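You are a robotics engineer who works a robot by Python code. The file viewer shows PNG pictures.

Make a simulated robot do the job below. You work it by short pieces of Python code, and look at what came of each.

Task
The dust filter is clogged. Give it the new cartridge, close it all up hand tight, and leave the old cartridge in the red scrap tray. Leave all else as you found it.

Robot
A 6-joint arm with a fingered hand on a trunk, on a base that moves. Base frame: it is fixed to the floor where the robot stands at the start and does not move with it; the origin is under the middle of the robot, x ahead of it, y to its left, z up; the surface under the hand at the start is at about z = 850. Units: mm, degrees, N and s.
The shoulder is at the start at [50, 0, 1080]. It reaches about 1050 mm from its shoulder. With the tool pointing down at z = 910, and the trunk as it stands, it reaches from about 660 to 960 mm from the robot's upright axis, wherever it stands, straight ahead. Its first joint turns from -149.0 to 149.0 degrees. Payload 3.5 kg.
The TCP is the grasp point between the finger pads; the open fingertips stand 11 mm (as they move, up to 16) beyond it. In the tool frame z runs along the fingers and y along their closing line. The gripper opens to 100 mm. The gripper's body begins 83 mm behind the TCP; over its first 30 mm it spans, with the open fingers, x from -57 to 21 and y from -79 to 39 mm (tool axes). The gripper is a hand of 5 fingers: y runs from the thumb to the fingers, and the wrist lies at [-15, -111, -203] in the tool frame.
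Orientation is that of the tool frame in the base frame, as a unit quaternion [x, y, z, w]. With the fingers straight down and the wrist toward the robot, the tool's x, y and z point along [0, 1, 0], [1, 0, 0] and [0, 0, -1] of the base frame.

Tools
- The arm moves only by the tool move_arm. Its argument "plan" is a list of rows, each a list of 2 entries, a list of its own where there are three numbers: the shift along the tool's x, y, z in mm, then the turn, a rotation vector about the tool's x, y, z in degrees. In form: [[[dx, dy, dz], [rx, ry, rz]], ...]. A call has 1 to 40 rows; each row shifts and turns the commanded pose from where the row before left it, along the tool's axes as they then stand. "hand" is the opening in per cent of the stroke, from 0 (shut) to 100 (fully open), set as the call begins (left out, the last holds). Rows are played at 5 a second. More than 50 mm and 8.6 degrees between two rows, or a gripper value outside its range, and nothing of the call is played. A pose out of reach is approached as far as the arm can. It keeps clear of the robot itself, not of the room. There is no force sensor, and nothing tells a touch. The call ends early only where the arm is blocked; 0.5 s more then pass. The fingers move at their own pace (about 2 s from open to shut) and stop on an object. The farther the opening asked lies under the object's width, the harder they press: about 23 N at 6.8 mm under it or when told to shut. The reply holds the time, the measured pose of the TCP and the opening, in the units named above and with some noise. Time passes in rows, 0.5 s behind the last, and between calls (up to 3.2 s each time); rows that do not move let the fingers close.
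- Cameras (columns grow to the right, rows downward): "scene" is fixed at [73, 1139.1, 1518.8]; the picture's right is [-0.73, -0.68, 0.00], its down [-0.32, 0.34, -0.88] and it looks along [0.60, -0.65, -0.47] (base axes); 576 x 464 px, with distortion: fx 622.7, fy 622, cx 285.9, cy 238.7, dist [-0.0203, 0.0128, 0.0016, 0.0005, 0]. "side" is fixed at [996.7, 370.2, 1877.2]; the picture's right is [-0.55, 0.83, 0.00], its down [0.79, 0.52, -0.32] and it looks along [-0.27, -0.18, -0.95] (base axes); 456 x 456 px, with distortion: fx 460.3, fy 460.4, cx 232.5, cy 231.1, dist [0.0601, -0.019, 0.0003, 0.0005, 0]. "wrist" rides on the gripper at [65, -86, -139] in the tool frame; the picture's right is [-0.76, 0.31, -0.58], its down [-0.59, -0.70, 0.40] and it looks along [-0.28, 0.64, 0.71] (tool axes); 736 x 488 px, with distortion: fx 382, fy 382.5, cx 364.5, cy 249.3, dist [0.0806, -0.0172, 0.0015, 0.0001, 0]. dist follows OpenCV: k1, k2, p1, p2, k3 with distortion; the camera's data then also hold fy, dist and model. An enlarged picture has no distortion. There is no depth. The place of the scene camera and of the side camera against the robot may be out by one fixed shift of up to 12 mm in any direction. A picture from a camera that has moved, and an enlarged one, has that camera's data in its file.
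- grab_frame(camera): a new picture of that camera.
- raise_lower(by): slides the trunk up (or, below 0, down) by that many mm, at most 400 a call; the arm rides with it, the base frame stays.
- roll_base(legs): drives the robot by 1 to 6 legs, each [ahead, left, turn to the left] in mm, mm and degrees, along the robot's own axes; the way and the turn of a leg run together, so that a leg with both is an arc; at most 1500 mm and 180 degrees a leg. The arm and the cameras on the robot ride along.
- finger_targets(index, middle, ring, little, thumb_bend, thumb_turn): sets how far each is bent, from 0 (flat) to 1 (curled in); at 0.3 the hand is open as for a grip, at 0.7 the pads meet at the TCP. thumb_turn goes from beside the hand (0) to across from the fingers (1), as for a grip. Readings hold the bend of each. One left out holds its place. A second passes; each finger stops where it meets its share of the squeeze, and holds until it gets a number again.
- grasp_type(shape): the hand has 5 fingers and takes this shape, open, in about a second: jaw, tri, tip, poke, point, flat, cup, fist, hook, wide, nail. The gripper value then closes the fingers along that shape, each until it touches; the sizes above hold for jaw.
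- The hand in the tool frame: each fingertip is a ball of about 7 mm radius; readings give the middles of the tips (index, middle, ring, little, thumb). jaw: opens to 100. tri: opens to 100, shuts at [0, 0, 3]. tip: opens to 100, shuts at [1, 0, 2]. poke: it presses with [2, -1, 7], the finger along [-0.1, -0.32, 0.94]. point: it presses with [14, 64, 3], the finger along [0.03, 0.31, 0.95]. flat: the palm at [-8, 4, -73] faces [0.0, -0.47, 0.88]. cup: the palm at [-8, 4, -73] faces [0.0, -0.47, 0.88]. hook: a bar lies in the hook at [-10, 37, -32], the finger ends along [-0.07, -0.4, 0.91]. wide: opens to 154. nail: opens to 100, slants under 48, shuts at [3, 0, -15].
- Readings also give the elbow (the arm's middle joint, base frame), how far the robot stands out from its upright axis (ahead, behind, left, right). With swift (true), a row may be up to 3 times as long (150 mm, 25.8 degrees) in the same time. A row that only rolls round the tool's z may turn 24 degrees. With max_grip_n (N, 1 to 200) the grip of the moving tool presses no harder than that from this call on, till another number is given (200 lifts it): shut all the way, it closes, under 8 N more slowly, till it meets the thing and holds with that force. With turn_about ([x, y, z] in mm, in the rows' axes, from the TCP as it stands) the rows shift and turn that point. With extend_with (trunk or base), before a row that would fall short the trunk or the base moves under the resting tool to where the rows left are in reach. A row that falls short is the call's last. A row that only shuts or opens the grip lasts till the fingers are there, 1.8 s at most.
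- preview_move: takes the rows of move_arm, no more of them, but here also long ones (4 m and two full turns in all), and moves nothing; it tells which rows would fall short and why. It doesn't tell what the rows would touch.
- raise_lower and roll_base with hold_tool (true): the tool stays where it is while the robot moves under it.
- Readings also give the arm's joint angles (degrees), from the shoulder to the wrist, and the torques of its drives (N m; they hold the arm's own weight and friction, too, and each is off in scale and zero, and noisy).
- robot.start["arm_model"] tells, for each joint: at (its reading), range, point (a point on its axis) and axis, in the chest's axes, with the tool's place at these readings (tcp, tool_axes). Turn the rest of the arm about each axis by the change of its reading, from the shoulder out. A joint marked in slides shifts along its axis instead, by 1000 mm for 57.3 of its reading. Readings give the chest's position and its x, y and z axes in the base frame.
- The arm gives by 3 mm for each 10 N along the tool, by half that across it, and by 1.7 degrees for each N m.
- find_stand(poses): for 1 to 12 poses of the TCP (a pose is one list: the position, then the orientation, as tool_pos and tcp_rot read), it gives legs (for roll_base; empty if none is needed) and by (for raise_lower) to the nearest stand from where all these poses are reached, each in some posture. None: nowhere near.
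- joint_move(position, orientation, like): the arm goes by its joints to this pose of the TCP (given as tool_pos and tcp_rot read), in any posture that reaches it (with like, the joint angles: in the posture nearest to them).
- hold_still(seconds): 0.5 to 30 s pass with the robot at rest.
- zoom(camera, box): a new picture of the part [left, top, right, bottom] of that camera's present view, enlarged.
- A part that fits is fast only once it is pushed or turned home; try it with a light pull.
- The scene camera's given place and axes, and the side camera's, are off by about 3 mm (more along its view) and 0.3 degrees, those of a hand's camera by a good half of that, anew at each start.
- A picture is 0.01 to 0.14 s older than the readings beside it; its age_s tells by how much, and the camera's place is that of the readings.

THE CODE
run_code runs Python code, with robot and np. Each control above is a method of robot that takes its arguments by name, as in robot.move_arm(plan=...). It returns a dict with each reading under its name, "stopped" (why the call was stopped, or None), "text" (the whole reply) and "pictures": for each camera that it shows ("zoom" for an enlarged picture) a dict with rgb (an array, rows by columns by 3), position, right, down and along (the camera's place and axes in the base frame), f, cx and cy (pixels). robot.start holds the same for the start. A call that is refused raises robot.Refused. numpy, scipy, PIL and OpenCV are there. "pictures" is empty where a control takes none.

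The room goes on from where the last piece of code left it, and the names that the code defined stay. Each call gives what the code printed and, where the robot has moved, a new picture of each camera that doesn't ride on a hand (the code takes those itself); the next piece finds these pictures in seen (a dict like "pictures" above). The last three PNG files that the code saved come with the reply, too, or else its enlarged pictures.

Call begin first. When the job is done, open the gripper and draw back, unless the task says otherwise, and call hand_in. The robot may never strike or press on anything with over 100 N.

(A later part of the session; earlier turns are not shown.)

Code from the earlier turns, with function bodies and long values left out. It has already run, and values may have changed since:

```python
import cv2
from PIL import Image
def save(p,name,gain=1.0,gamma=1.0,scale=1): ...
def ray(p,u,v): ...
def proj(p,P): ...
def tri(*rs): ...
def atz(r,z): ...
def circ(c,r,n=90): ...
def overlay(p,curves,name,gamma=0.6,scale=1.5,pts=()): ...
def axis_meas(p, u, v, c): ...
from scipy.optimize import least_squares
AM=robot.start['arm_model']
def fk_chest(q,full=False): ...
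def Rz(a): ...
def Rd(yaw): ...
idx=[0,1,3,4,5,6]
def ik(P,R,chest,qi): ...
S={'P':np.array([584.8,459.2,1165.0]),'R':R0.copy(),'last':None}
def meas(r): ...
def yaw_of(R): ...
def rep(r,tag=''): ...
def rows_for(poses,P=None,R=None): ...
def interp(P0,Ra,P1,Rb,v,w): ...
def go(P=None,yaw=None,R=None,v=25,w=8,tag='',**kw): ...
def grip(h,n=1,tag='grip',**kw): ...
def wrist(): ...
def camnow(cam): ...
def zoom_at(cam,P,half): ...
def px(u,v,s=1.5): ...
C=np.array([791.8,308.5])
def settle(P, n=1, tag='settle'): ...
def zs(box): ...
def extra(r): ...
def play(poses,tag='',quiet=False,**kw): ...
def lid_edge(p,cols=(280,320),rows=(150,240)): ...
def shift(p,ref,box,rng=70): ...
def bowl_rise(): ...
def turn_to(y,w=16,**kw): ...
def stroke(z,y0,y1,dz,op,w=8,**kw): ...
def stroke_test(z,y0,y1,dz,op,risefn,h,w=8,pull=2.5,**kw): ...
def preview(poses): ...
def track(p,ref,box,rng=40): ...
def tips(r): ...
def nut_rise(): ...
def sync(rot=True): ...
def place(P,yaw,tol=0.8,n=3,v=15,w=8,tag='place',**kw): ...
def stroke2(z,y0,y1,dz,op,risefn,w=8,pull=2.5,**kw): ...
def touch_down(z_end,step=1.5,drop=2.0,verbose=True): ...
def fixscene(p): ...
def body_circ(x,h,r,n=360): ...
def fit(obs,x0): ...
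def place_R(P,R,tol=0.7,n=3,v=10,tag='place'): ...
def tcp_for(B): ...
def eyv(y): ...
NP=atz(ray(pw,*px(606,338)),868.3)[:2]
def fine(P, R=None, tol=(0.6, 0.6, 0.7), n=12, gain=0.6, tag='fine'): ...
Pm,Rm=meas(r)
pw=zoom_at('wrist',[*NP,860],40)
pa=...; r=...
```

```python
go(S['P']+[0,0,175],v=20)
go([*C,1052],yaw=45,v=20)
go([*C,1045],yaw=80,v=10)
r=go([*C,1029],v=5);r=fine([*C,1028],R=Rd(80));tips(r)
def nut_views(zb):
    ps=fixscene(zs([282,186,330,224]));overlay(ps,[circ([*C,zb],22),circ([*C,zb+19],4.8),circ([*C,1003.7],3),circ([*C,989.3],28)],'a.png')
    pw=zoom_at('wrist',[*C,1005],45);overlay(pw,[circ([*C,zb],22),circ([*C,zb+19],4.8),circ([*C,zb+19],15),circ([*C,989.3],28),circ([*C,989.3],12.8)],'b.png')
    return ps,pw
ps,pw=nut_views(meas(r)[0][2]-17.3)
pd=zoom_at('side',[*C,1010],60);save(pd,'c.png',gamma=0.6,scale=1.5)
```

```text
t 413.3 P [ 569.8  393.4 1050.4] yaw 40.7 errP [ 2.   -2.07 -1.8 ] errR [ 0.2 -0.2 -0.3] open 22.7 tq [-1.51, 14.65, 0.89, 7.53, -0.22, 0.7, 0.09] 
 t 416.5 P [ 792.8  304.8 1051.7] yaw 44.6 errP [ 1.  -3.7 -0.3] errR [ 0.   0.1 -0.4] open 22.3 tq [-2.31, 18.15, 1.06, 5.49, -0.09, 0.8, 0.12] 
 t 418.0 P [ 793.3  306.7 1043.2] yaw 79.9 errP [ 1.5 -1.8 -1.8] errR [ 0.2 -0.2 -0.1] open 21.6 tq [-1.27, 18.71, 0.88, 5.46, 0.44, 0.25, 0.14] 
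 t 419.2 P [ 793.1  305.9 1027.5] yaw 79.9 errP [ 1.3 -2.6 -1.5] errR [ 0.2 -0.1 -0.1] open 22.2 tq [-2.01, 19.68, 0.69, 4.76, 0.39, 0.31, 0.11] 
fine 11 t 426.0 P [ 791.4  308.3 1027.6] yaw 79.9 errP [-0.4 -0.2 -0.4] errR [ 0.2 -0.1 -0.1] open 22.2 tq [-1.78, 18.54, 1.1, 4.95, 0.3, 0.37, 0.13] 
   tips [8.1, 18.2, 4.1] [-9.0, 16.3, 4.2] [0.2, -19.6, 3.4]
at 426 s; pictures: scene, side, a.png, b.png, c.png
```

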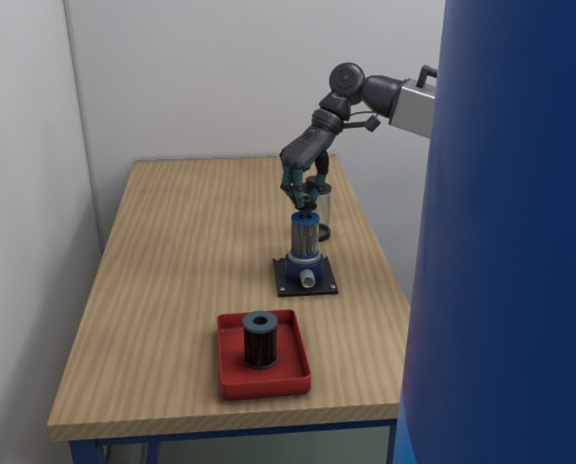

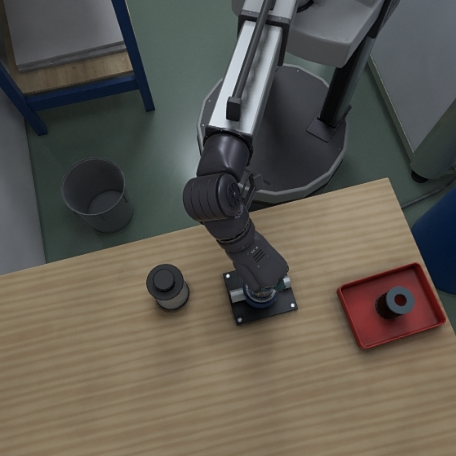

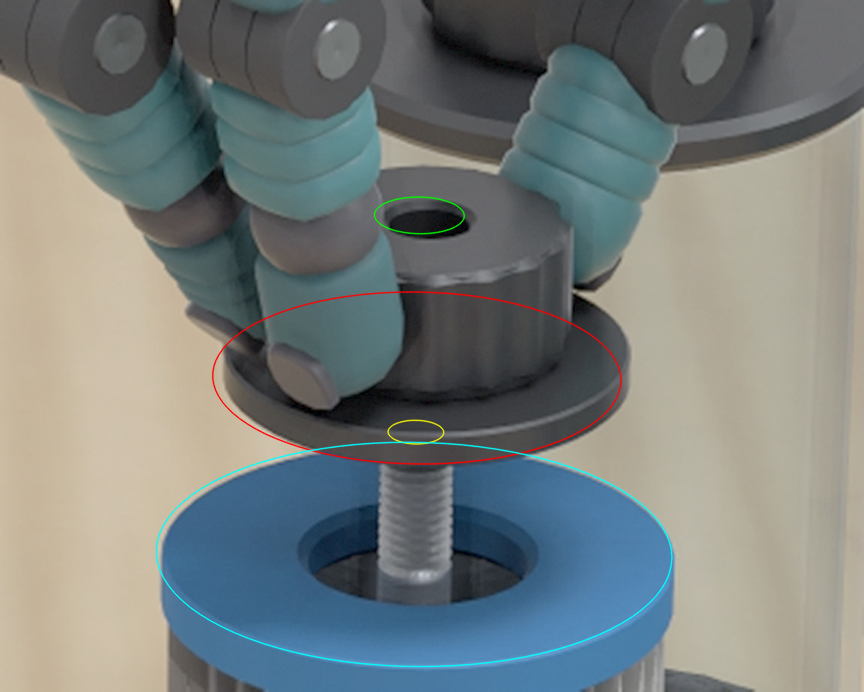

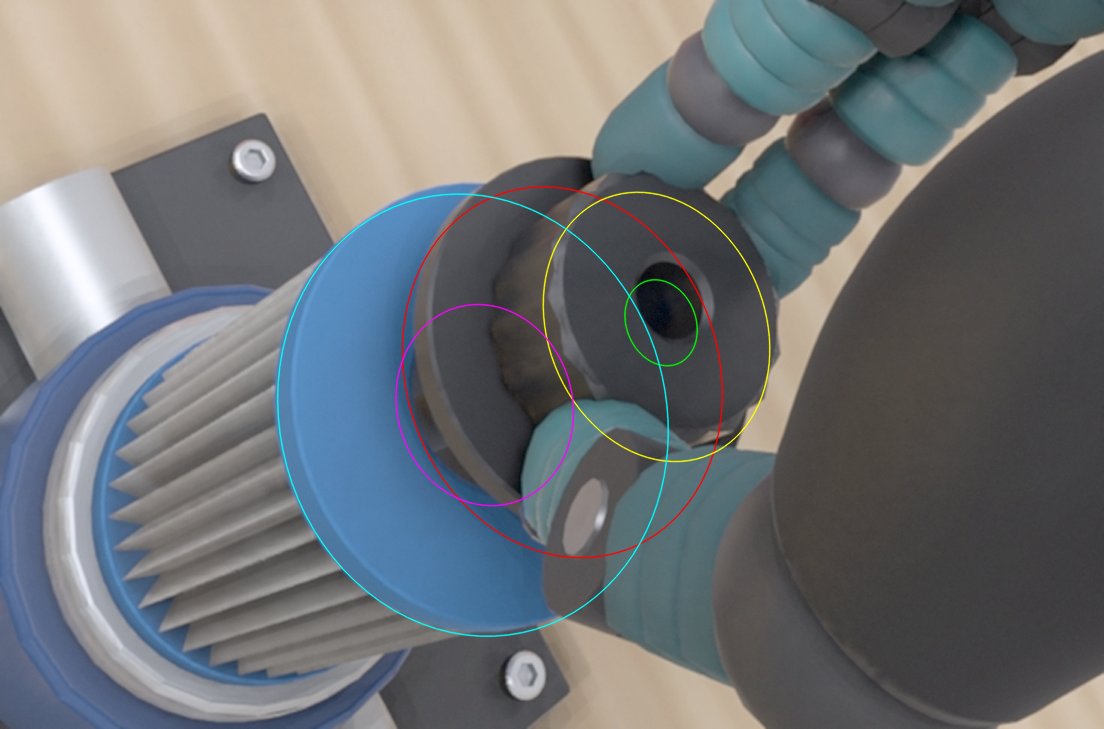

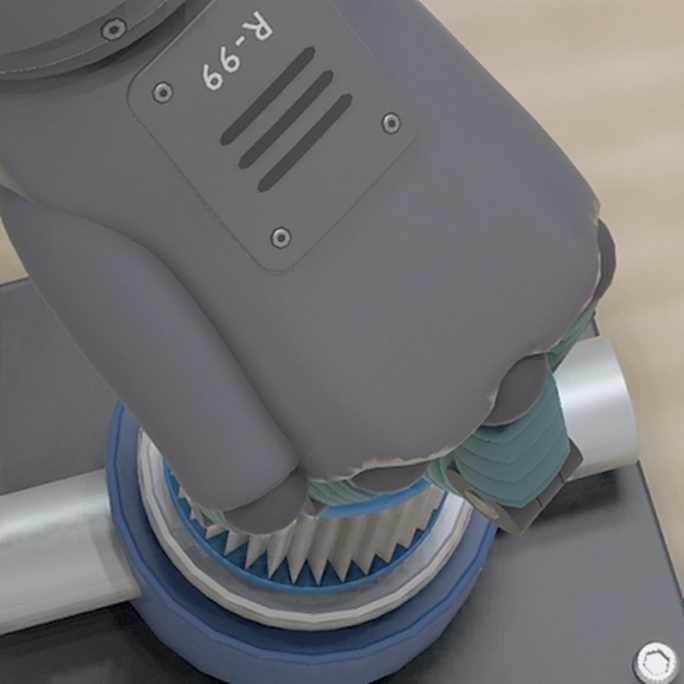

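```python
zt=meas(r)[0][2]-17.3+19
rs_=ray(ps,*px(429,217));rw=ray(pw,*px(675,296))
print(tri(rs_,rw),atz(rs_,zt),atz(rw,zt))
print('bolts',atz(ray(pw,*px(252,160)),862),atz(ray(pw,*px(524,675)),862))
# cartridge top and seat in this wrist picture
def fitc(p,z,rad,pts):
    Q=np.array([atz(ray(p,*px(*uv)),z)[:2] for uv in pts])
    s=least_squares(lambda c:np.linalg.norm(Q-c,axis=1)-rad,Q.mean(0)*0+C);return s.x,np.round(s.fun,2)
print('cart top',fitc(pw,989.3,27.4,[(292,400),(310,300),(360,225),(440,188),(330,520),(400,595),(490,622)]))
print('cart cap lower',fitc(pw,983.3,28,[(275,400),(290,500),(340,575),(420,625),(480,635)]))
print('flange bottom',fitc(pw,zt-19,22,[(412,330),(420,400),(460,468),(510,508)]))
print('flange top',fitc(pw,zt-15.5,22,[(480,188),(555,156),(445,228)]))
print('scene flange',axis_meas(ps,*px(223,365),C),axis_meas(ps,*px(631,365),C),'stud',axis_meas(ps,*px(379,500),C),axis_meas(ps,*px(453,500),C))
```

```text
(array([ 790.29,  310.23, 1031.12]), [1.4, 1.4]) [ 790.62  308.17 1029.3 ] [ 792.92  312.11 1029.3 ]
bolts [780.84 389.06 862.  ] [872.08 308.77 862.  ]
cart top (array([792.37, 310.01]), array([-0.16, -0.28,  0.29,  0.5 , -0.12,  0.37,  0.35]))
cart cap lower (array([793.4 , 309.65]), array([-0.22,  0.22,  0.08, -0.1 , -0.06]))
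flange bottom (array([791.93, 311.32]), array([-0.27,  0.3 ,  0.11, -0.2 ]))
flange top (array([791.99, 311.57]), array([-0.17,  0.07,  0.11]))
scene flange (np.float64(1011.4733328807071), array(-20.83)) (np.float64(1012.2061430530962), array(23.1)) stud (np.float64(995.4559685014468), array(-3.81)) (np.float64(995.5874814046591), array(4.21))
at 426 s; pictures: none, as the robot has not moved
```

```python
CN=np.array([793.2,307.9])
r=go([*CN,1023],v=3);r=fine([*CN,1022.5],R=Rd(80),tol=(0.6,0.6,1.2));tips(r)
ps,pw=nut_views(meas(r)[0][2]-16.5)
```

```text
t 426.9 P [ 794.6  308.2 1022.8] yaw 79.9 errP [ 1.4  0.3 -0.2] errR [ 0.2 -0.1 -0.1] open 20.4 tq [-1.78, 19.61, 0.78, 4.39, 0.31, 0.36, 0.1] 
fine 5 t 429.6 P [ 792.7  308.1 1023.2] yaw 79.9 errP [-0.5  0.2  0.7] errR [ 0.2 -0.1 -0.1] open 21.4 tq [-1.73, 19.5, 0.69, 4.28, 0.37, 0.32, 0.13] 
   tips [8.9, 18.3, 3.6] [-8.8, 17.9, 3.5] [0.7, -19.9, 1.4]
at 430 s; pictures: scene, side, a.png, b.png
```

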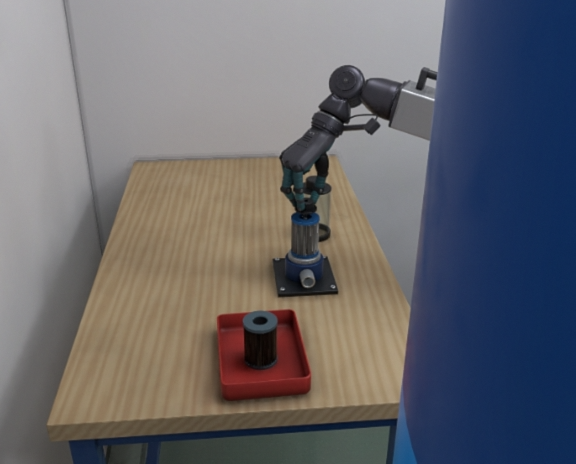

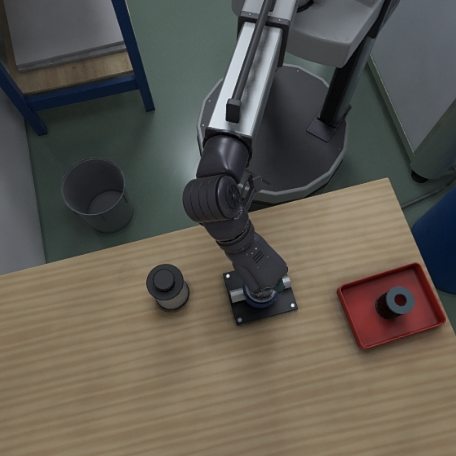

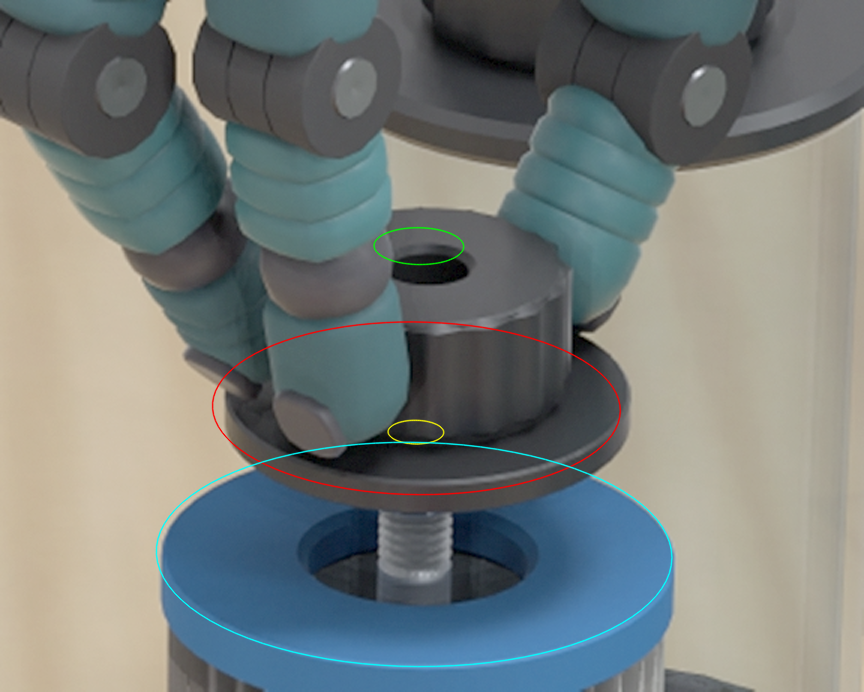

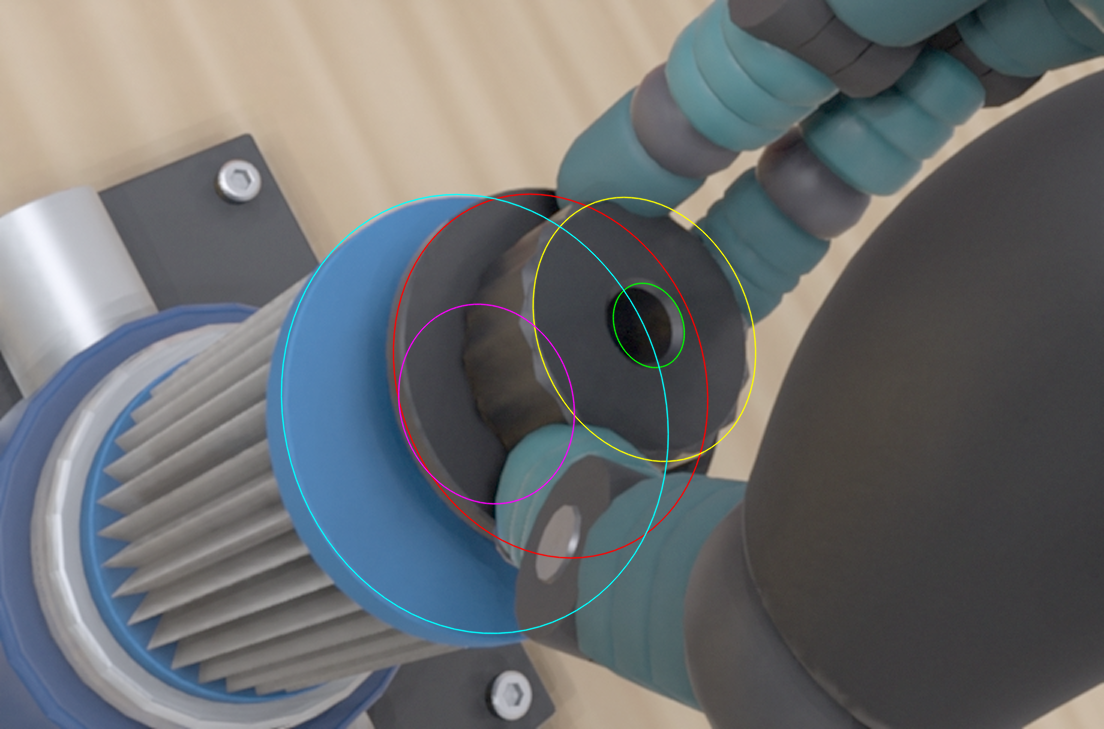

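```python
ref=ps
def nut_pos():
    p=zs([282,186,330,224]);t=track(p,ref,(270,160,320,195),rng=110)
    s=6.2
    print('    nut lateral %.2f  dz %.2f score %.2f'%(1.15+t[0]/s,-t[1]/s/0.915,t[2]));return 1.15+t[0]/s,p
r=go(S['P']+[1.2,0.4,0]);l,p=nut_pos()
for i in range(4):
    if abs(l)<0.5: break
    r=go(S['P']-0.7*l*np.array([-0.734,-0.679,0]));l,p=nut_pos()
for i in range(9):
    r=go(S['P']-[0,0,1.5]);l,p=nut_pos()
    if r['joint torques'][1]<17.3: break
tips(r)
ps,pw=nut_views(meas(r)[0][2]-17.5)
```

```text
t 430.2 P [ 793.6  309.3 1022.3] yaw 79.9 errP [-0.8  1.  -0.2] errR [ 0.2 -0.1 -0.1] open 21.4 tq [-1.66, 19.08, 0.75, 4.46, 0.42, 0.38, 0.14] 
    nut lateral -0.33  dz -0.44 score 0.99
 t 430.7 P [ 796.2  308.9 1021.1] yaw 79.9 errP [1.8 0.6 0.1] errR [ 0.2 -0.1 -0.1] open 22.2 tq [-1.83, 18.7, 0.64, 4.14, 0.35, 0.43, 0.06] 
    nut lateral -0.56  dz -1.21 score 0.99
 t 431.1 P [ 794.2  308.4 1018.7] yaw 79.9 errP [-0.2  0.1 -0.8] errR [ 0.2 -0.1 -0.1] open 22.2 tq [-1.47, 18.95, 0.79, 5.0, 0.39, 0.36, 0.06] 
    nut lateral 0.03  dz -2.66 score 0.99
 t 431.7 P [ 793.2  309.5 1017.6] yaw 79.9 errP [-1.2  1.2 -0.4] errR [ 0.2 -0.1 -0.1] open 21.6 tq [-1.95, 19.04, 0.85, 4.78, 0.29, 0.48, 0.09] 
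    nut lateral -0.72  dz -3.84 score 0.97
 t 432.2 P [ 793.8  309.3 1018.1] yaw 79.9 errP [-0.6  1.   1.6] errR [ 0.2 -0.1 -0.1] open 21.6 tq [-1.64, 18.75, 1.1, 5.46, 0.31, 0.57, 0.1] 
    nut lateral -1.11  dz -5.05 score 0.96
 t 432.6 P [ 792.8  308.3 1015.6] yaw 79.9 errP [-1.6  0.   0.6] errR [ 0.2 -0.1 -0.1] open 21.6 tq [-1.66, 19.0, 0.86, 4.63, 0.42, 0.4, 0.09] 
    nut lateral -0.48  dz -6.67 score 0.98
 t 433.0 P [ 795.1  309.6 1014.3] yaw 79.9 errP [0.7 1.3 0.8] errR [ 0.2 -0.1 -0.1] open 21.6 tq [-1.69, 18.87, 0.82, 4.62, 0.31, 0.48, 0.11] 
    nut lateral -0.78  dz -8.00 score 0.97
 t 433.5 P [ 792.2  307.5 1012.3] yaw 79.9 errP [-2.2 -0.8  0.3] errR [ 0.2 -0.1 -0.1] open 21.6 tq [-1.37, 18.86, 0.82, 4.82, 0.17, 0.48, 0.03] 
    nut lateral 0.05  dz -10.52 score 0.98
 t 433.8 P [ 792.4  307.4 1012. ] yaw 79.9 errP [-2.  -0.9  1.5] errR [ 0.3 -0.1 -0.1] open 21.6 tq [-0.53, 16.8, 0.99, 4.96, -0.16, 0.66, -0.05] 
    nut lateral 0.04  dz -10.52 score 0.98
   tips [8.9, 16.6, 3.8] [-8.9, 16.4, 4.6] [0.6, -19.4, 3.5]
at 434 s; pictures: scene, side, a.png, b.png
```

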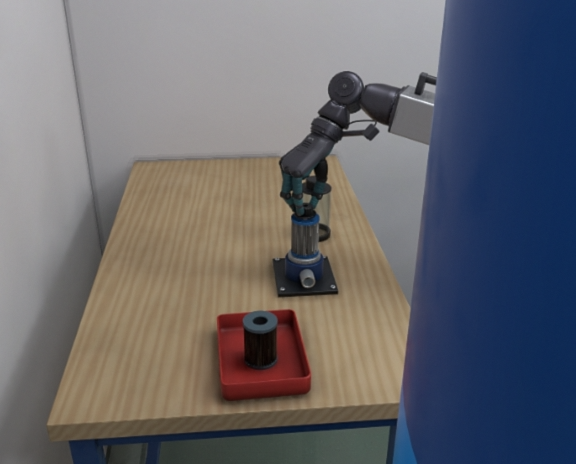

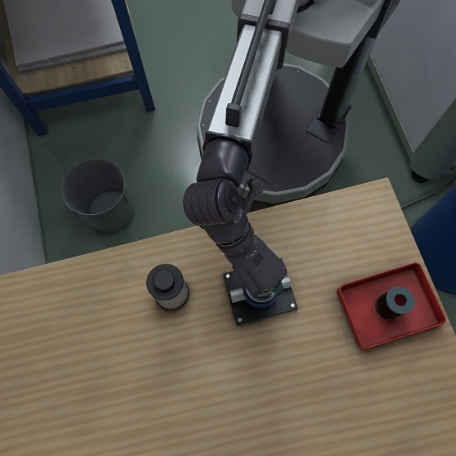

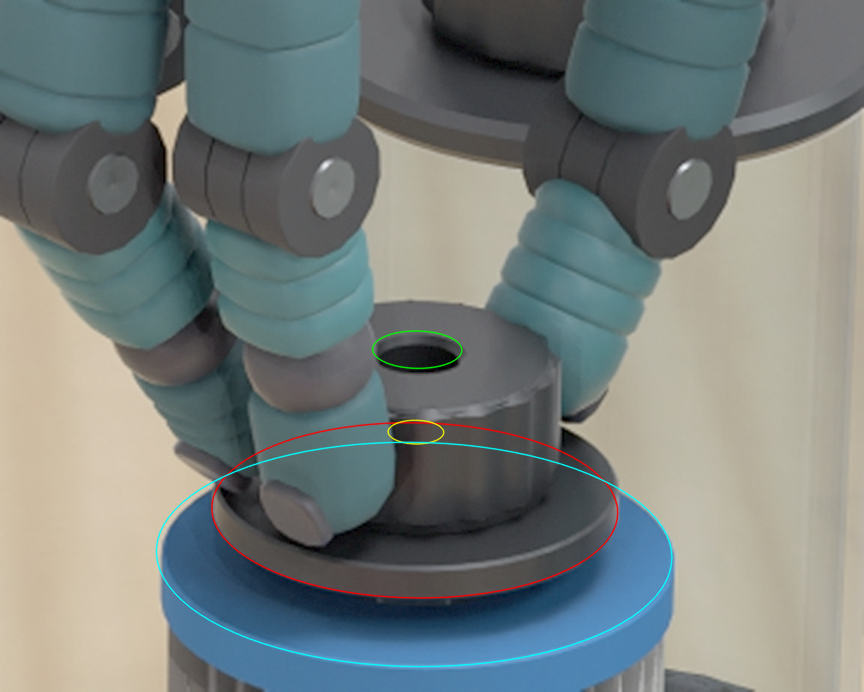

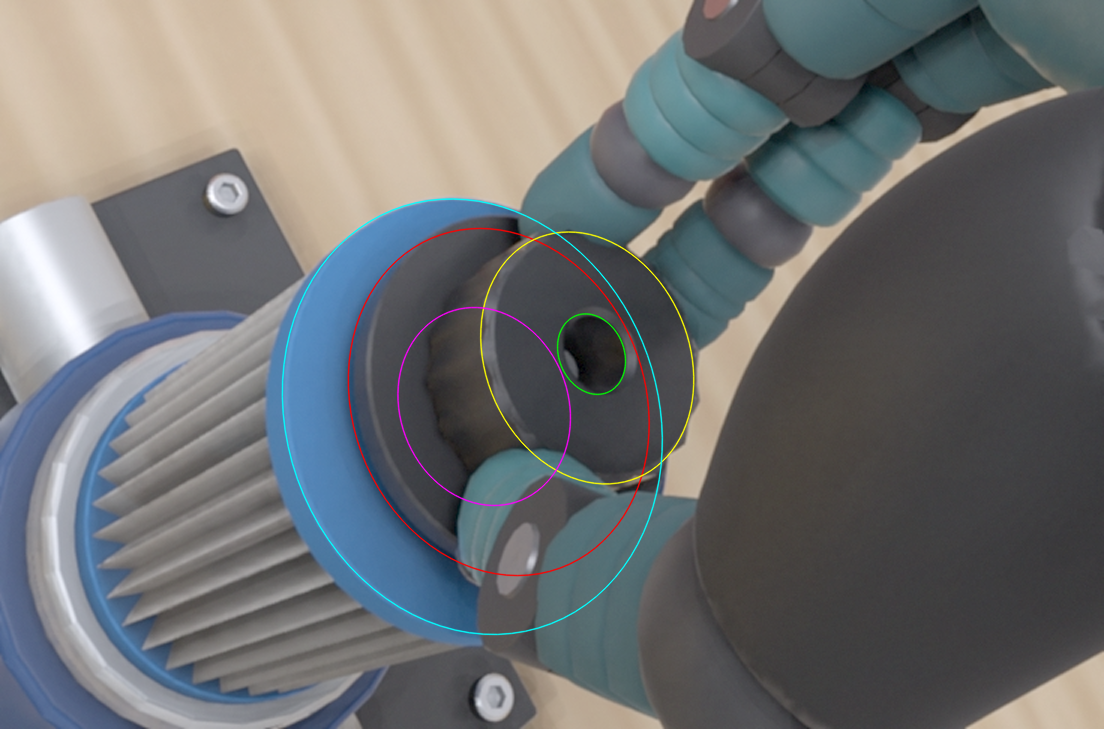

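```python
hn,p=nut_rise()
go(S['P']+[-1,0,0],quiet=True)
for y in (50,10,-50):
    r=go(S['P']-[0,0,0.15],yaw=y,w=6);tips(r)
grip(54,n=2)
go(S['P']+[0,0,1.5],quiet=True)
turn_to(80)
hn,p=nut_rise();save(p,'a.png',gamma=0.55,scale=1.5)
```

```text
nut rise 5.05 (dx 0.1 score 0.94)
 t 435.5 P [ 791.9  307.2 1011.9] yaw 50.0 errP [-1.5  -1.1   1.55] errR [ 0.1 -0.   0. ] open 21.0 tq [-3.1, 17.24, 0.66, 5.32, 0.21, 0.83, 0.2] 
   tips [8.8, 17.4, 3.6] [-9.0, 15.2, 4.2] [-0.1, -19.8, 3.3]
 t 437.3 P [ 791.8  307.  1012. ] yaw 9.8 errP [-1.6 -1.3  1.8] errR [ 0.2  0.  -0.2] open 19.6 tq [-3.39, 15.7, 1.08, 6.66, -0.33, 1.18, 0.19] 
   tips [8.7, 16.3, 4.3] [-9.0, 15.2, 4.2] [-0.1, -19.8, 3.3]
 t 439.7 P [ 791.6  308.9 1010.6] yaw -50.2 errP [-1.8   0.6   0.55] errR [ 0.2 -0.3 -0.2] open 19.4 tq [-1.65, 17.76, 0.79, 7.85, -1.13, 1.01, 0.3] 
   tips [8.3, 16.8, 4.4] [-9.1, 16.6, 4.7] [-1.5, -19.6, 2.8]
grip t 441.4 P [ 793.2  309.7 1011.7] yaw -50.2 errP [-0.2   1.4   1.65] errR [ 0.2 -0.2 -0.2] open 54.6 tq [-2.1, 19.06, 0.75, 4.06, -1.03, 0.08, 0.09] 
 t 444.1 P [ 793.4  308.7 1012.2] yaw 79.8 errP [-0.    0.4   0.65] errR [-0.  -0.3 -0.2] open 54.5 tq [-1.51, 18.39, 0.74, 4.19, 0.38, 0.4, 0.17] 
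nut rise 4.57 (dx 0.1 score 0.95)
at 444 s; pictures: scene, side, a.png
```

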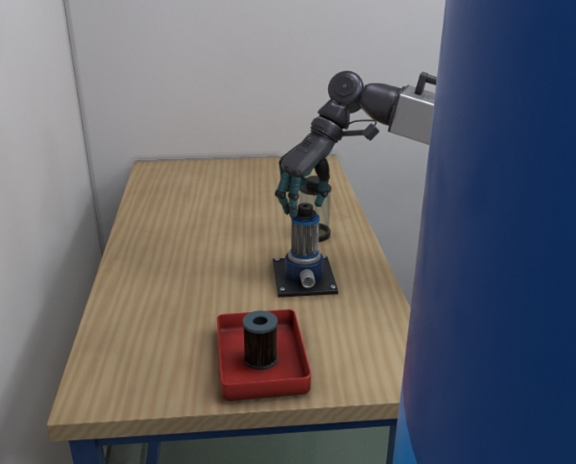

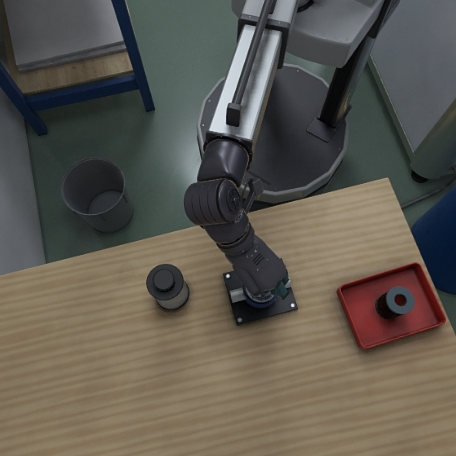

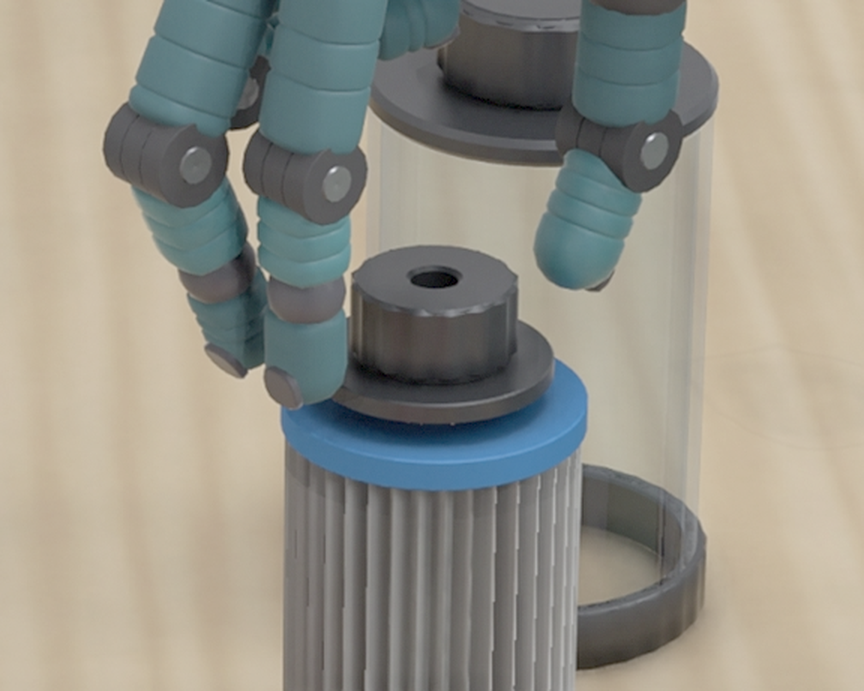

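```python
def tighten_stroke(z,y0,y1,dz,op,risefn,F,w=8,cen=None):
    cen=C if cen is None else cen
    place([*cen,z],y0,tol=1.0,n=2,tag='at')
    r=grip(0,n=3,max_grip_n=F)
    r=go(S['P']-[0,0,dz],yaw=y1,w=w,tag='turned');tips(r)
    grip(op,n=2,quiet=True)
    turn_to(y0,quiet=True)
    return risefn()
for i in range(8):
    h2,p=tighten_stroke(1006.3+hn,80,-52,0.5,54,nut_rise,12)
    d=hn-h2;hn=h2
    if d<0.3: break
save(p,'a.png',gamma=0.55,scale=1.5)
```

```text
at t 445.8 P [ 792.7  306.8 1011. ] yaw 79.7 errP [ 0.9  -1.7   0.13] errR [-0.2  0.4 -0.3] open 54.5 tq [-1.97, 19.06, 0.7, 4.68, 0.27, 0.27, 0.17] 
grip t 448.7 P [ 792.7  307.1 1010.8] yaw 79.7 errP [ 0.9  -1.4  -0.07] errR [-0.2  0.4 -0.3] open 21.8 tq [-0.89, 18.89, 0.82, 3.17, 0.08, 0.08, 0.05] 
turned t 452.8 P [ 791.8  308.4 1010.6] yaw -52.1 errP [ 0.   -0.1   0.23] errR [-0.1 -0.1 -0.1] open 18.5 tq [2.46, 20.59, 1.0, 5.31, -2.39, 0.3, 0.22] 
   tips [8.9, 15.7, 4.3] [-9.3, 16.7, 3.6] [-1.3, -20.3, 2.6]
nut rise 4.13 (dx 0.0 score 0.96)
at t 458.8 P [ 791.1  309.8 1010.1] yaw 80.0 errP [-0.7   1.3  -0.33] errR [-0.2  0.   0. ] open 54.7 tq [-1.59, 18.51, 0.68, 3.87, 0.38, 0.25, 0.11] 
grip t 461.3 P [ 791.1  310.1 1010.3] yaw 79.9 errP [-0.7   1.6  -0.13] errR [-0.1  0.  -0.1] open 24.3 tq [-0.42, 18.88, 0.88, 3.66, 0.03, 0.16, 0.03] 
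turned t 465.1 P [ 791.   309.6 1010.1] yaw -52.2 errP [-0.8   1.1   0.17] errR [-0.1 -0.4 -0.2] open 22.7 tq [-2.14, 18.5, 0.94, 4.22, -1.02, 0.08, 0.13] 
   tips [8.2, 16.0, 3.6] [-9.2, 16.6, 2.7] [1.4, -19.0, 1.6]
nut rise 3.70 (dx 0.0 score 0.94)
at t 470.4 P [ 793.   310.  1008.4] yaw 80.2 errP [ 1.2  1.5 -1.6] errR [0.2 0.1 0.2] open 54.2 tq [-1.66, 18.74, 0.81, 3.95, 0.44, 0.38, 0.09] 
grip t 472.9 P [ 790.7  309.1 1010.2] yaw 80.2 errP [-1.1  0.6  0.2] errR [0.2 0.2 0.2] open 18.8 tq [-0.59, 17.52, 0.98, 3.06, 0.03, 0.24, 0.04] 
turned t 476.9 P [ 791.9  309.  1010.3] yaw -52.1 errP [0.1 0.5 0.8] errR [ 0.1 -0.3 -0.1] open 18.8 tq [-3.63, 19.09, 0.91, 5.31, -0.59, 0.46, 0.1] 
   tips [8.8, 15.0, 3.5] [-9.5, 16.1, 3.9] [-0.2, -20.3, 3.1]
nut rise 3.23 (dx 0.0 score 0.96)
at t 481.6 P [ 791.3  309.  1008.6] yaw 80.0 errP [-0.5   0.5  -0.93] errR [0.  0.1 0. ] open 54.4 tq [-1.94, 19.11, 0.79, 3.82, 0.25, 0.2, 0.15] 
grip t 484.1 P [ 791.2  309.2 1008.6] yaw 80.0 errP [-0.6   0.7  -0.93] errR [0.  0.1 0. ] open 22.7 tq [-1.39, 18.73, 0.53, 3.92, 0.32, 0.4, 0.1] 
turned t 487.9 P [ 791.3  309.1 1008.9] yaw -52.3 errP [-0.5   0.6  -0.13] errR [-0.2  0.2 -0.3] open 21.3 tq [-0.53, 19.73, 0.8, 0.4, -1.64, -0.96, -0.04] 
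   tips [8.6, 16.8, 4.2] [-9.1, 17.1, 2.5] [0.4, -18.9, 3.2]
nut rise 2.78 (dx 0.0 score 0.95)
at t 493.0 P [ 791.9  309.3 1008.4] yaw 79.9 errP [ 0.1   0.8  -0.68] errR [ 0.   0.2 -0.1] open 53.0 tq [-1.46, 19.11, 0.82, 3.87, 0.41, 0.28, 0.08] 
grip t 495.7 P [ 791.7  309.4 1008.1] yaw 79.9 errP [-0.1   0.9  -0.98] errR [ 0.   0.2 -0.1] open 23.0 tq [-1.45, 19.37, 0.65, 4.43, 0.34, 0.4, 0.16] 
turned t 499.7 P [ 790.9  309.5 1009.4] yaw -51.8 errP [-0.9   1.    0.82] errR [-0.1 -0.1  0.2] open 20.6 tq [0.86, 19.5, 0.83, 5.92, -2.01, 0.54, 0.22] 
   tips [8.9, 16.5, 3.2] [-8.9, 16.8, 3.5] [-1.1, -19.7, 2.0]
nut rise 2.37 (dx -0.0 score 0.96)
at t 504.1 P [ 791.8  307.7 1008.7] yaw 80.1 errP [ 0.   -0.8   0.03] errR [ 0.1 -0.2  0.1] open 54.3 tq [-1.87, 18.52, 0.74, 4.23, 0.32, 0.35, 0.15] 
grip t 506.8 P [ 791.6  308.  1008.6] yaw 80.1 errP [-0.2  -0.5  -0.07] errR [ 0.1 -0.2  0.1] open 22.4 tq [-0.7, 19.45, 0.84, 4.69, 0.07, 0.52, 0.07] 
turned t 510.6 P [ 792.3  307.6 1008.9] yaw -51.7 errP [ 0.5  -0.9   0.73] errR [-0.2 -0.2  0.3] open 21.5 tq [-1.2, 19.66, 0.97, 4.31, -1.18, 0.17, 0.19] 
   tips [8.8, 16.5, 4.6] [-8.6, 17.1, 4.0] [0.3, -19.8, 3.2]
nut rise 1.92 (dx -0.0 score 0.95)
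at t 515.8 P [ 792.6  309.4 1006.3] yaw 79.6 errP [ 0.8   0.9  -1.92] errR [ 0.   0.1 -0.4] open 54.5 tq [-2.16, 18.2, 0.85, 3.98, 0.31, 0.4, 0.09] 
grip t 518.5 P [ 792.4  311.4 1007. ] yaw 79.4 errP [ 0.6   2.9  -1.22] errR [-0.1  0.  -0.6] open 22.5 tq [0.21, 19.44, 0.48, 3.55, -0.18, 0.15, 0.09] 
turned t 522.4 P [ 793.4  308.5 1007.5] yaw -52.3 errP [ 1.6   0.   -0.22] errR [-0.3 -0.3 -0.3] open 19.7 tq [-1.26, 19.21, 1.0, 5.44, -1.05, 0.42, 0.21] 
   tips [10.0, 15.5, 3.3] [-9.2, 15.9, 2.8] [-2.0, -19.6, 2.8]
nut rise 1.49 (dx 0.0 score 0.97)
at t 528.2 P [ 792.   308.8 1008.7] yaw 80.1 errP [0.2  0.3  0.91] errR [-0.2 -0.2  0.1] open 54.9 tq [-1.46, 18.7, 0.96, 4.36, 0.45, 0.25, 0.15] 
grip t 530.9 P [ 791.7  309.1 1007.7] yaw 80.1 errP [-0.1   0.6  -0.09] errR [-0.1 -0.2  0.1] open 19.8 tq [-0.11, 18.55, 0.86, 2.76, -0.05, 0.04, 0.12] 
turned t 534.7 P [ 792.4  308.4 1007.5] yaw -51.9 errP [ 0.6  -0.1   0.21] errR [-0.4 -0.3  0.1] open 19.9 tq [-3.82, 20.13, 0.88, 3.44, -0.75, 0.22, 0.15] 
   tips [9.4, 15.1, 4.1] [-9.5, 16.4, 4.5] [-0.3, -19.9, 1.6]
nut rise 1.04 (dx -0.0 score 0.95)
at 539 s; pictures: scene, side, a.png
```

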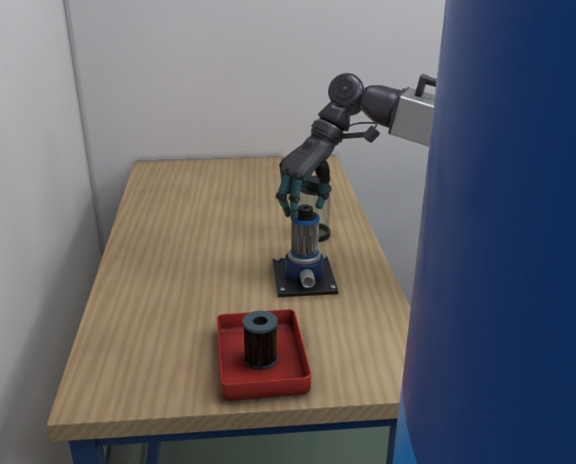

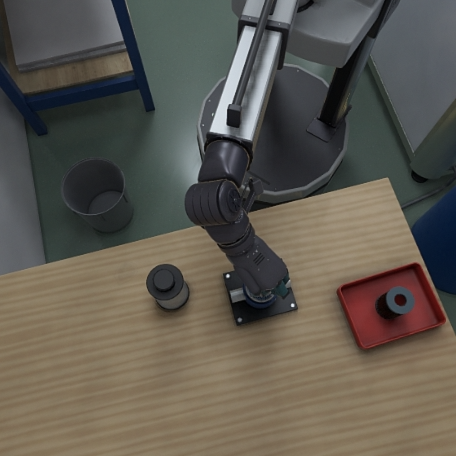

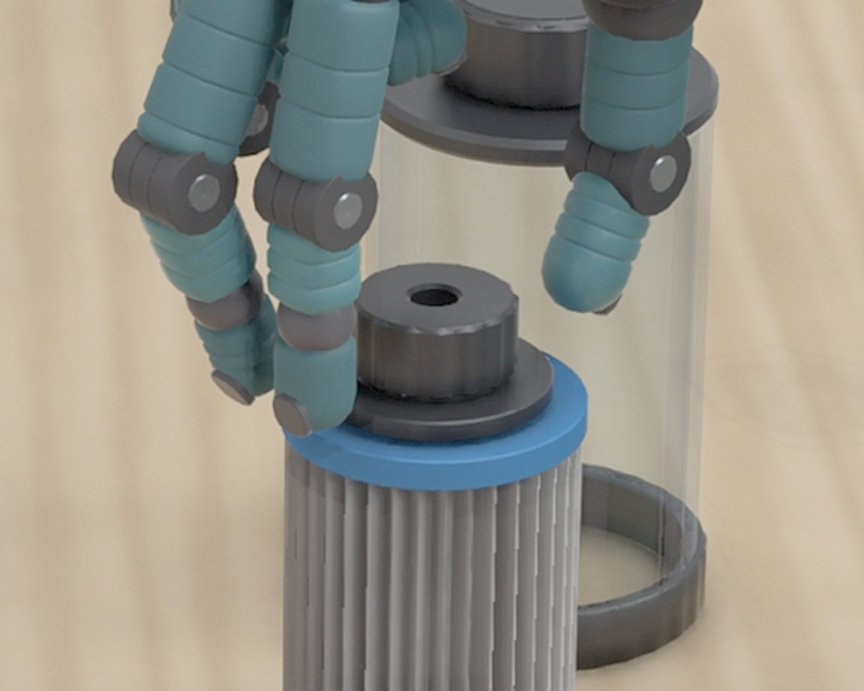

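```python
for i in range(2):
    h2,p=tighten_stroke(1006.5+hn,80,-52,0.5,54,nut_rise,15)
    d=hn-h2;hn=h2
    if d<0.3: break
save(p,'a.png',gamma=0.55,scale=1.5)
```

```text
at t 538.9 P [ 791.2  308.7 1006.8] yaw 80.2 errP [-0.6   0.2  -0.74] errR [ 0.1 -0.   0.2] open 55.8 tq [-1.45, 18.69, 0.79, 4.22, 0.41, 0.24, 0.14] 
grip t 541.8 P [ 791.2  310.1 1008.6] yaw 80.2 errP [-0.6   1.6   1.06] errR [ 0.2 -0.   0.2] open 18.9 tq [-0.31, 19.93, 0.74, 2.96, 0.12, 0.11, 0.11] 
turned t 545.7 P [ 792.1  308.9 1007.3] yaw -52.1 errP [0.3  0.4  0.26] errR [-0.1 -0.4 -0.1] open 18.4 tq [-3.54, 19.94, 0.86, 2.22, -0.8, -0.43, 0.07] 
   tips [8.4, 15.0, 3.8] [-8.8, 16.5, 4.4] [-1.3, -20.4, 2.2]
nut rise 0.61 (dx -0.0 score 0.95)
at t 550.9 P [ 792.5  308.5 1007.2] yaw 80.4 errP [0.7  0.   0.09] errR [-0.1 -0.1  0.4] open 54.4 tq [-1.52, 18.74, 0.86, 4.06, 0.39, 0.34, 0.16] 
grip t 554.4 P [ 792.3  308.6 1007.3] yaw 80.2 errP [0.5  0.1  0.19] errR [-0.  -0.2  0.2] open 23.0 tq [-2.46, 18.57, 0.9, 0.02, 0.52, -0.52, 0.15] 
turned t 558.2 P [ 790.   309.  1007.4] yaw -51.7 errP [-1.8   0.5   0.79] errR [-0.1 -0.1  0.3] open 22.2 tq [-1.71, 21.02, 0.83, 5.86, -1.36, 0.53, 0.29] 
   tips [7.7, 17.0, 3.7] [-10.5, 15.8, 2.5] [0.3, -18.7, 3.5]
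nut rise 0.15 (dx -0.1 score 0.94)
at 563 s; pictures: scene, side, a.png
```

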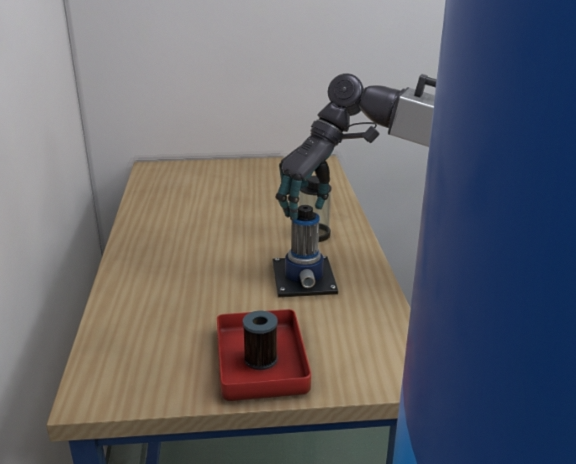

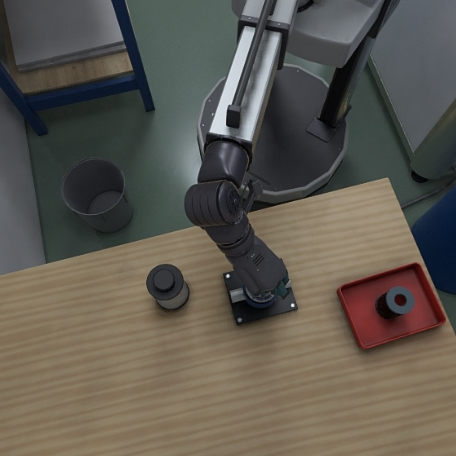

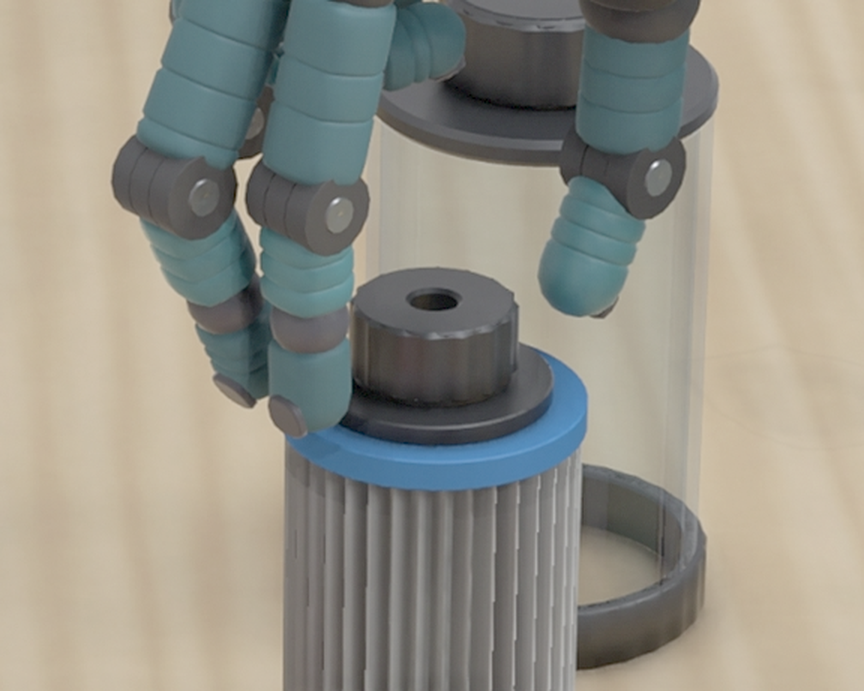

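```python
def wrench(r,tau0):
    q=np.array(r['joint angles']);P,R,pts,axs=fk_chest(q,True);J=[];t=[];wt=[]
    sig=[0.25,0.3,1,0.35,0.06,0.07,0.04]
    for i in idx:
        a=axs[i]
        if AM['slides'][i]: continue
        J.append(np.r_[np.cross(a,(P-pts[i])/1000),a]/sig[i]);t.append((r['joint torques'][i]-tau0[i])/sig[i])
    J=np.array(J);t=np.array(t)
    pri=np.diag(1/np.array([10,10,10,0.08,0.08,1.0])**2)
    return np.linalg.solve(J.T@J+pri,J.T@t)
def free_run(yaws):
    T={}
    for y in yaws:
        r=go(yaw=y,quiet=True);r2=robot.hold_still(seconds=0.5)
        T[y]=(np.array(r['joint torques'])+np.array(r2['joint torques']))/2
    return T
def sheet(ims,name,cols=4):
    h,w=ims[0].shape[:2];rows=(len(ims)+cols-1)//cols;A=np.zeros((rows*h,cols*w,3),np.uint8)
    for i,a in enumerate(ims): A[i//cols*h:(i//cols+1)*h,i%cols*w:(i%cols+1)*w]=a
    Image.fromarray(A).save(name)
def wcrop(box,label):
    p=robot.zoom(camera='wrist',box=box)['pictures']['zoom'];a=((p['rgb']/255.)**0.5*255).astype(np.uint8)
    a=cv2.resize(a,None,fx=0.5,fy=0.5,interpolation=cv2.INTER_AREA);cv2.putText(a,label,(5,18),0,0.6,(255,255,0),2);return a
yaws=list(range(80,-9,-8))
place([*C,1006.3],80,tol=1.0,n=2)
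T0=free_run(yaws);turn_to(80)
fine([*C,1006.3],R=Rd(80),tol=(0.8,1,0.8),n=5)
r=grip(0,n=3,max_grip_n=200);tips(r)
u,v=proj(wrist(),[*C,1002])[0];WB=[int(u-72),int(v-48),int(u+72),int(v+48)]
ims=[]
for y in yaws:
    r=go(yaw=y,w=4,quiet=True);W=wrench(r,T0[y]);print(y,'yaw %.1f'%yaw_of(meas(r)[1]),'F',W[:3].round(1),'Mz %.2f'%W[5],r['opening'],r['fingertips'][0],r['fingertips'][1],r['fingertips'][4])
    ims.append(wcrop(WB,str(y)))
    if abs(W[5])>0.55: break
sheet(ims,'a.png')
```

```text
place t 563.6 P [ 792.1  308.3 1007. ] yaw 80.2 errP [ 0.3 -0.2  0.7] errR [-0.1 -0.1  0.2] open 53.8 tq [-1.46, 18.93, 1.0, 4.32, 0.35, 0.3, 0.14] 
 t 578.3 P [ 791.   308.3 1008.1] yaw 80.1 errP [-0.8 -0.2  1.8] errR [ 0.2 -0.1  0.1] open 53.8 tq [-2.16, 18.71, 0.65, 4.84, 0.42, 0.22, 0.14] 
fine 2 t 579.8 P [ 791.7  307.8 1005.8] yaw 80.1 errP [-0.1 -0.7 -0.5] errR [ 0.1 -0.   0.1] open 53.8 tq [-1.37, 18.36, 1.04, 3.6, 0.43, 0.34, 0.04] 
grip t 582.5 P [ 791.6  307.9 1005.9] yaw 80.1 errP [-0.2 -0.6 -0.4] errR [0.1 0.1 0.1] open 19.6 tq [-1.27, 18.75, 1.04, 4.06, 0.25, 0.37, 0.12] 
   tips [7.9, 17.6, 4.3] [-8.1, 17.3, 5.2] [-0.3, -17.5, 1.3]
80 yaw 80.1 F [-0.1 -0.3 -0. ] Mz -0.11 19.6 [7.9, 17.6, 4.3] [-8.1, 17.3, 5.2] [-0.3, -17.5, 1.3]
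72 yaw 72.4 F [ 0.6  1.2 -0.4] Mz -0.11 19.9 [7.9, 17.6, 4.3] [-8.1, 17.3, 5.2] [1.3, -17.8, 3.0]
64 yaw 64.5 F [-0.9 -0.8 -1.2] Mz -0.06 19.9 [7.9, 17.6, 4.3] [-8.1, 17.3, 5.2] [1.3, -18.5, 1.8]
56 yaw 56.3 F [1.6 0.8 1.7] Mz 0.01 18.6 [7.9, 17.6, 4.3] [-8.1, 17.3, 5.2] [0.6, -17.9, 3.4]
48 yaw 48.1 F [1.6 0.2 2.5] Mz -0.08 18.7 [8.9, 17.0, 2.4] [-8.1, 17.3, 5.2] [0.6, -17.9, 3.4]
40 yaw 40.5 F [-0.3 -2.   1.9] Mz -0.23 18.7 [9.9, 16.8, 4.1] [-8.1, 17.3, 5.2] [0.6, -17.8, 1.3]
32 yaw 32.4 F [-0.2 -2.7  2. ] Mz -0.05 18.6 [9.9, 17.1, 3.6] [-8.1, 17.3, 5.2] [-0.4, -17.6, 2.0]
24 yaw 24.2 F [ 2.  -3.7  1.8] Mz -0.16 18.6 [10.3, 15.3, 2.6] [-8.1, 17.3, 5.2] [-0.4, -17.6, 2.0]
16 yaw 16.3 F [-0.1 -3.9  2.9] Mz -0.11 18.3 [10.3, 15.3, 2.6] [-8.1, 17.3, 5.2] [-0.4, -17.6, 2.0]
8 yaw 8.4 F [ 0.1 -4.2  3.1] Mz -0.06 18.7 [10.3, 15.3, 2.6] [-8.1, 17.3, 5.2] [-1.2, -18.8, 2.0]
0 yaw 0.5 F [ 0.3 -4.8  3.1] Mz -0.22 18.1 [8.4, 16.7, 4.0] [-9.0, 18.0, 3.6] [-0.2, -19.8, 1.6]
-8 yaw -7.5 F [ 1.2 -3.5 -0.3] Mz -0.13 18.0 [8.4, 16.7, 4.0] [-8.6, 16.8, 2.5] [0.2, -19.3, 2.7]
at 591 s; pictures: scene, side, a.png
```

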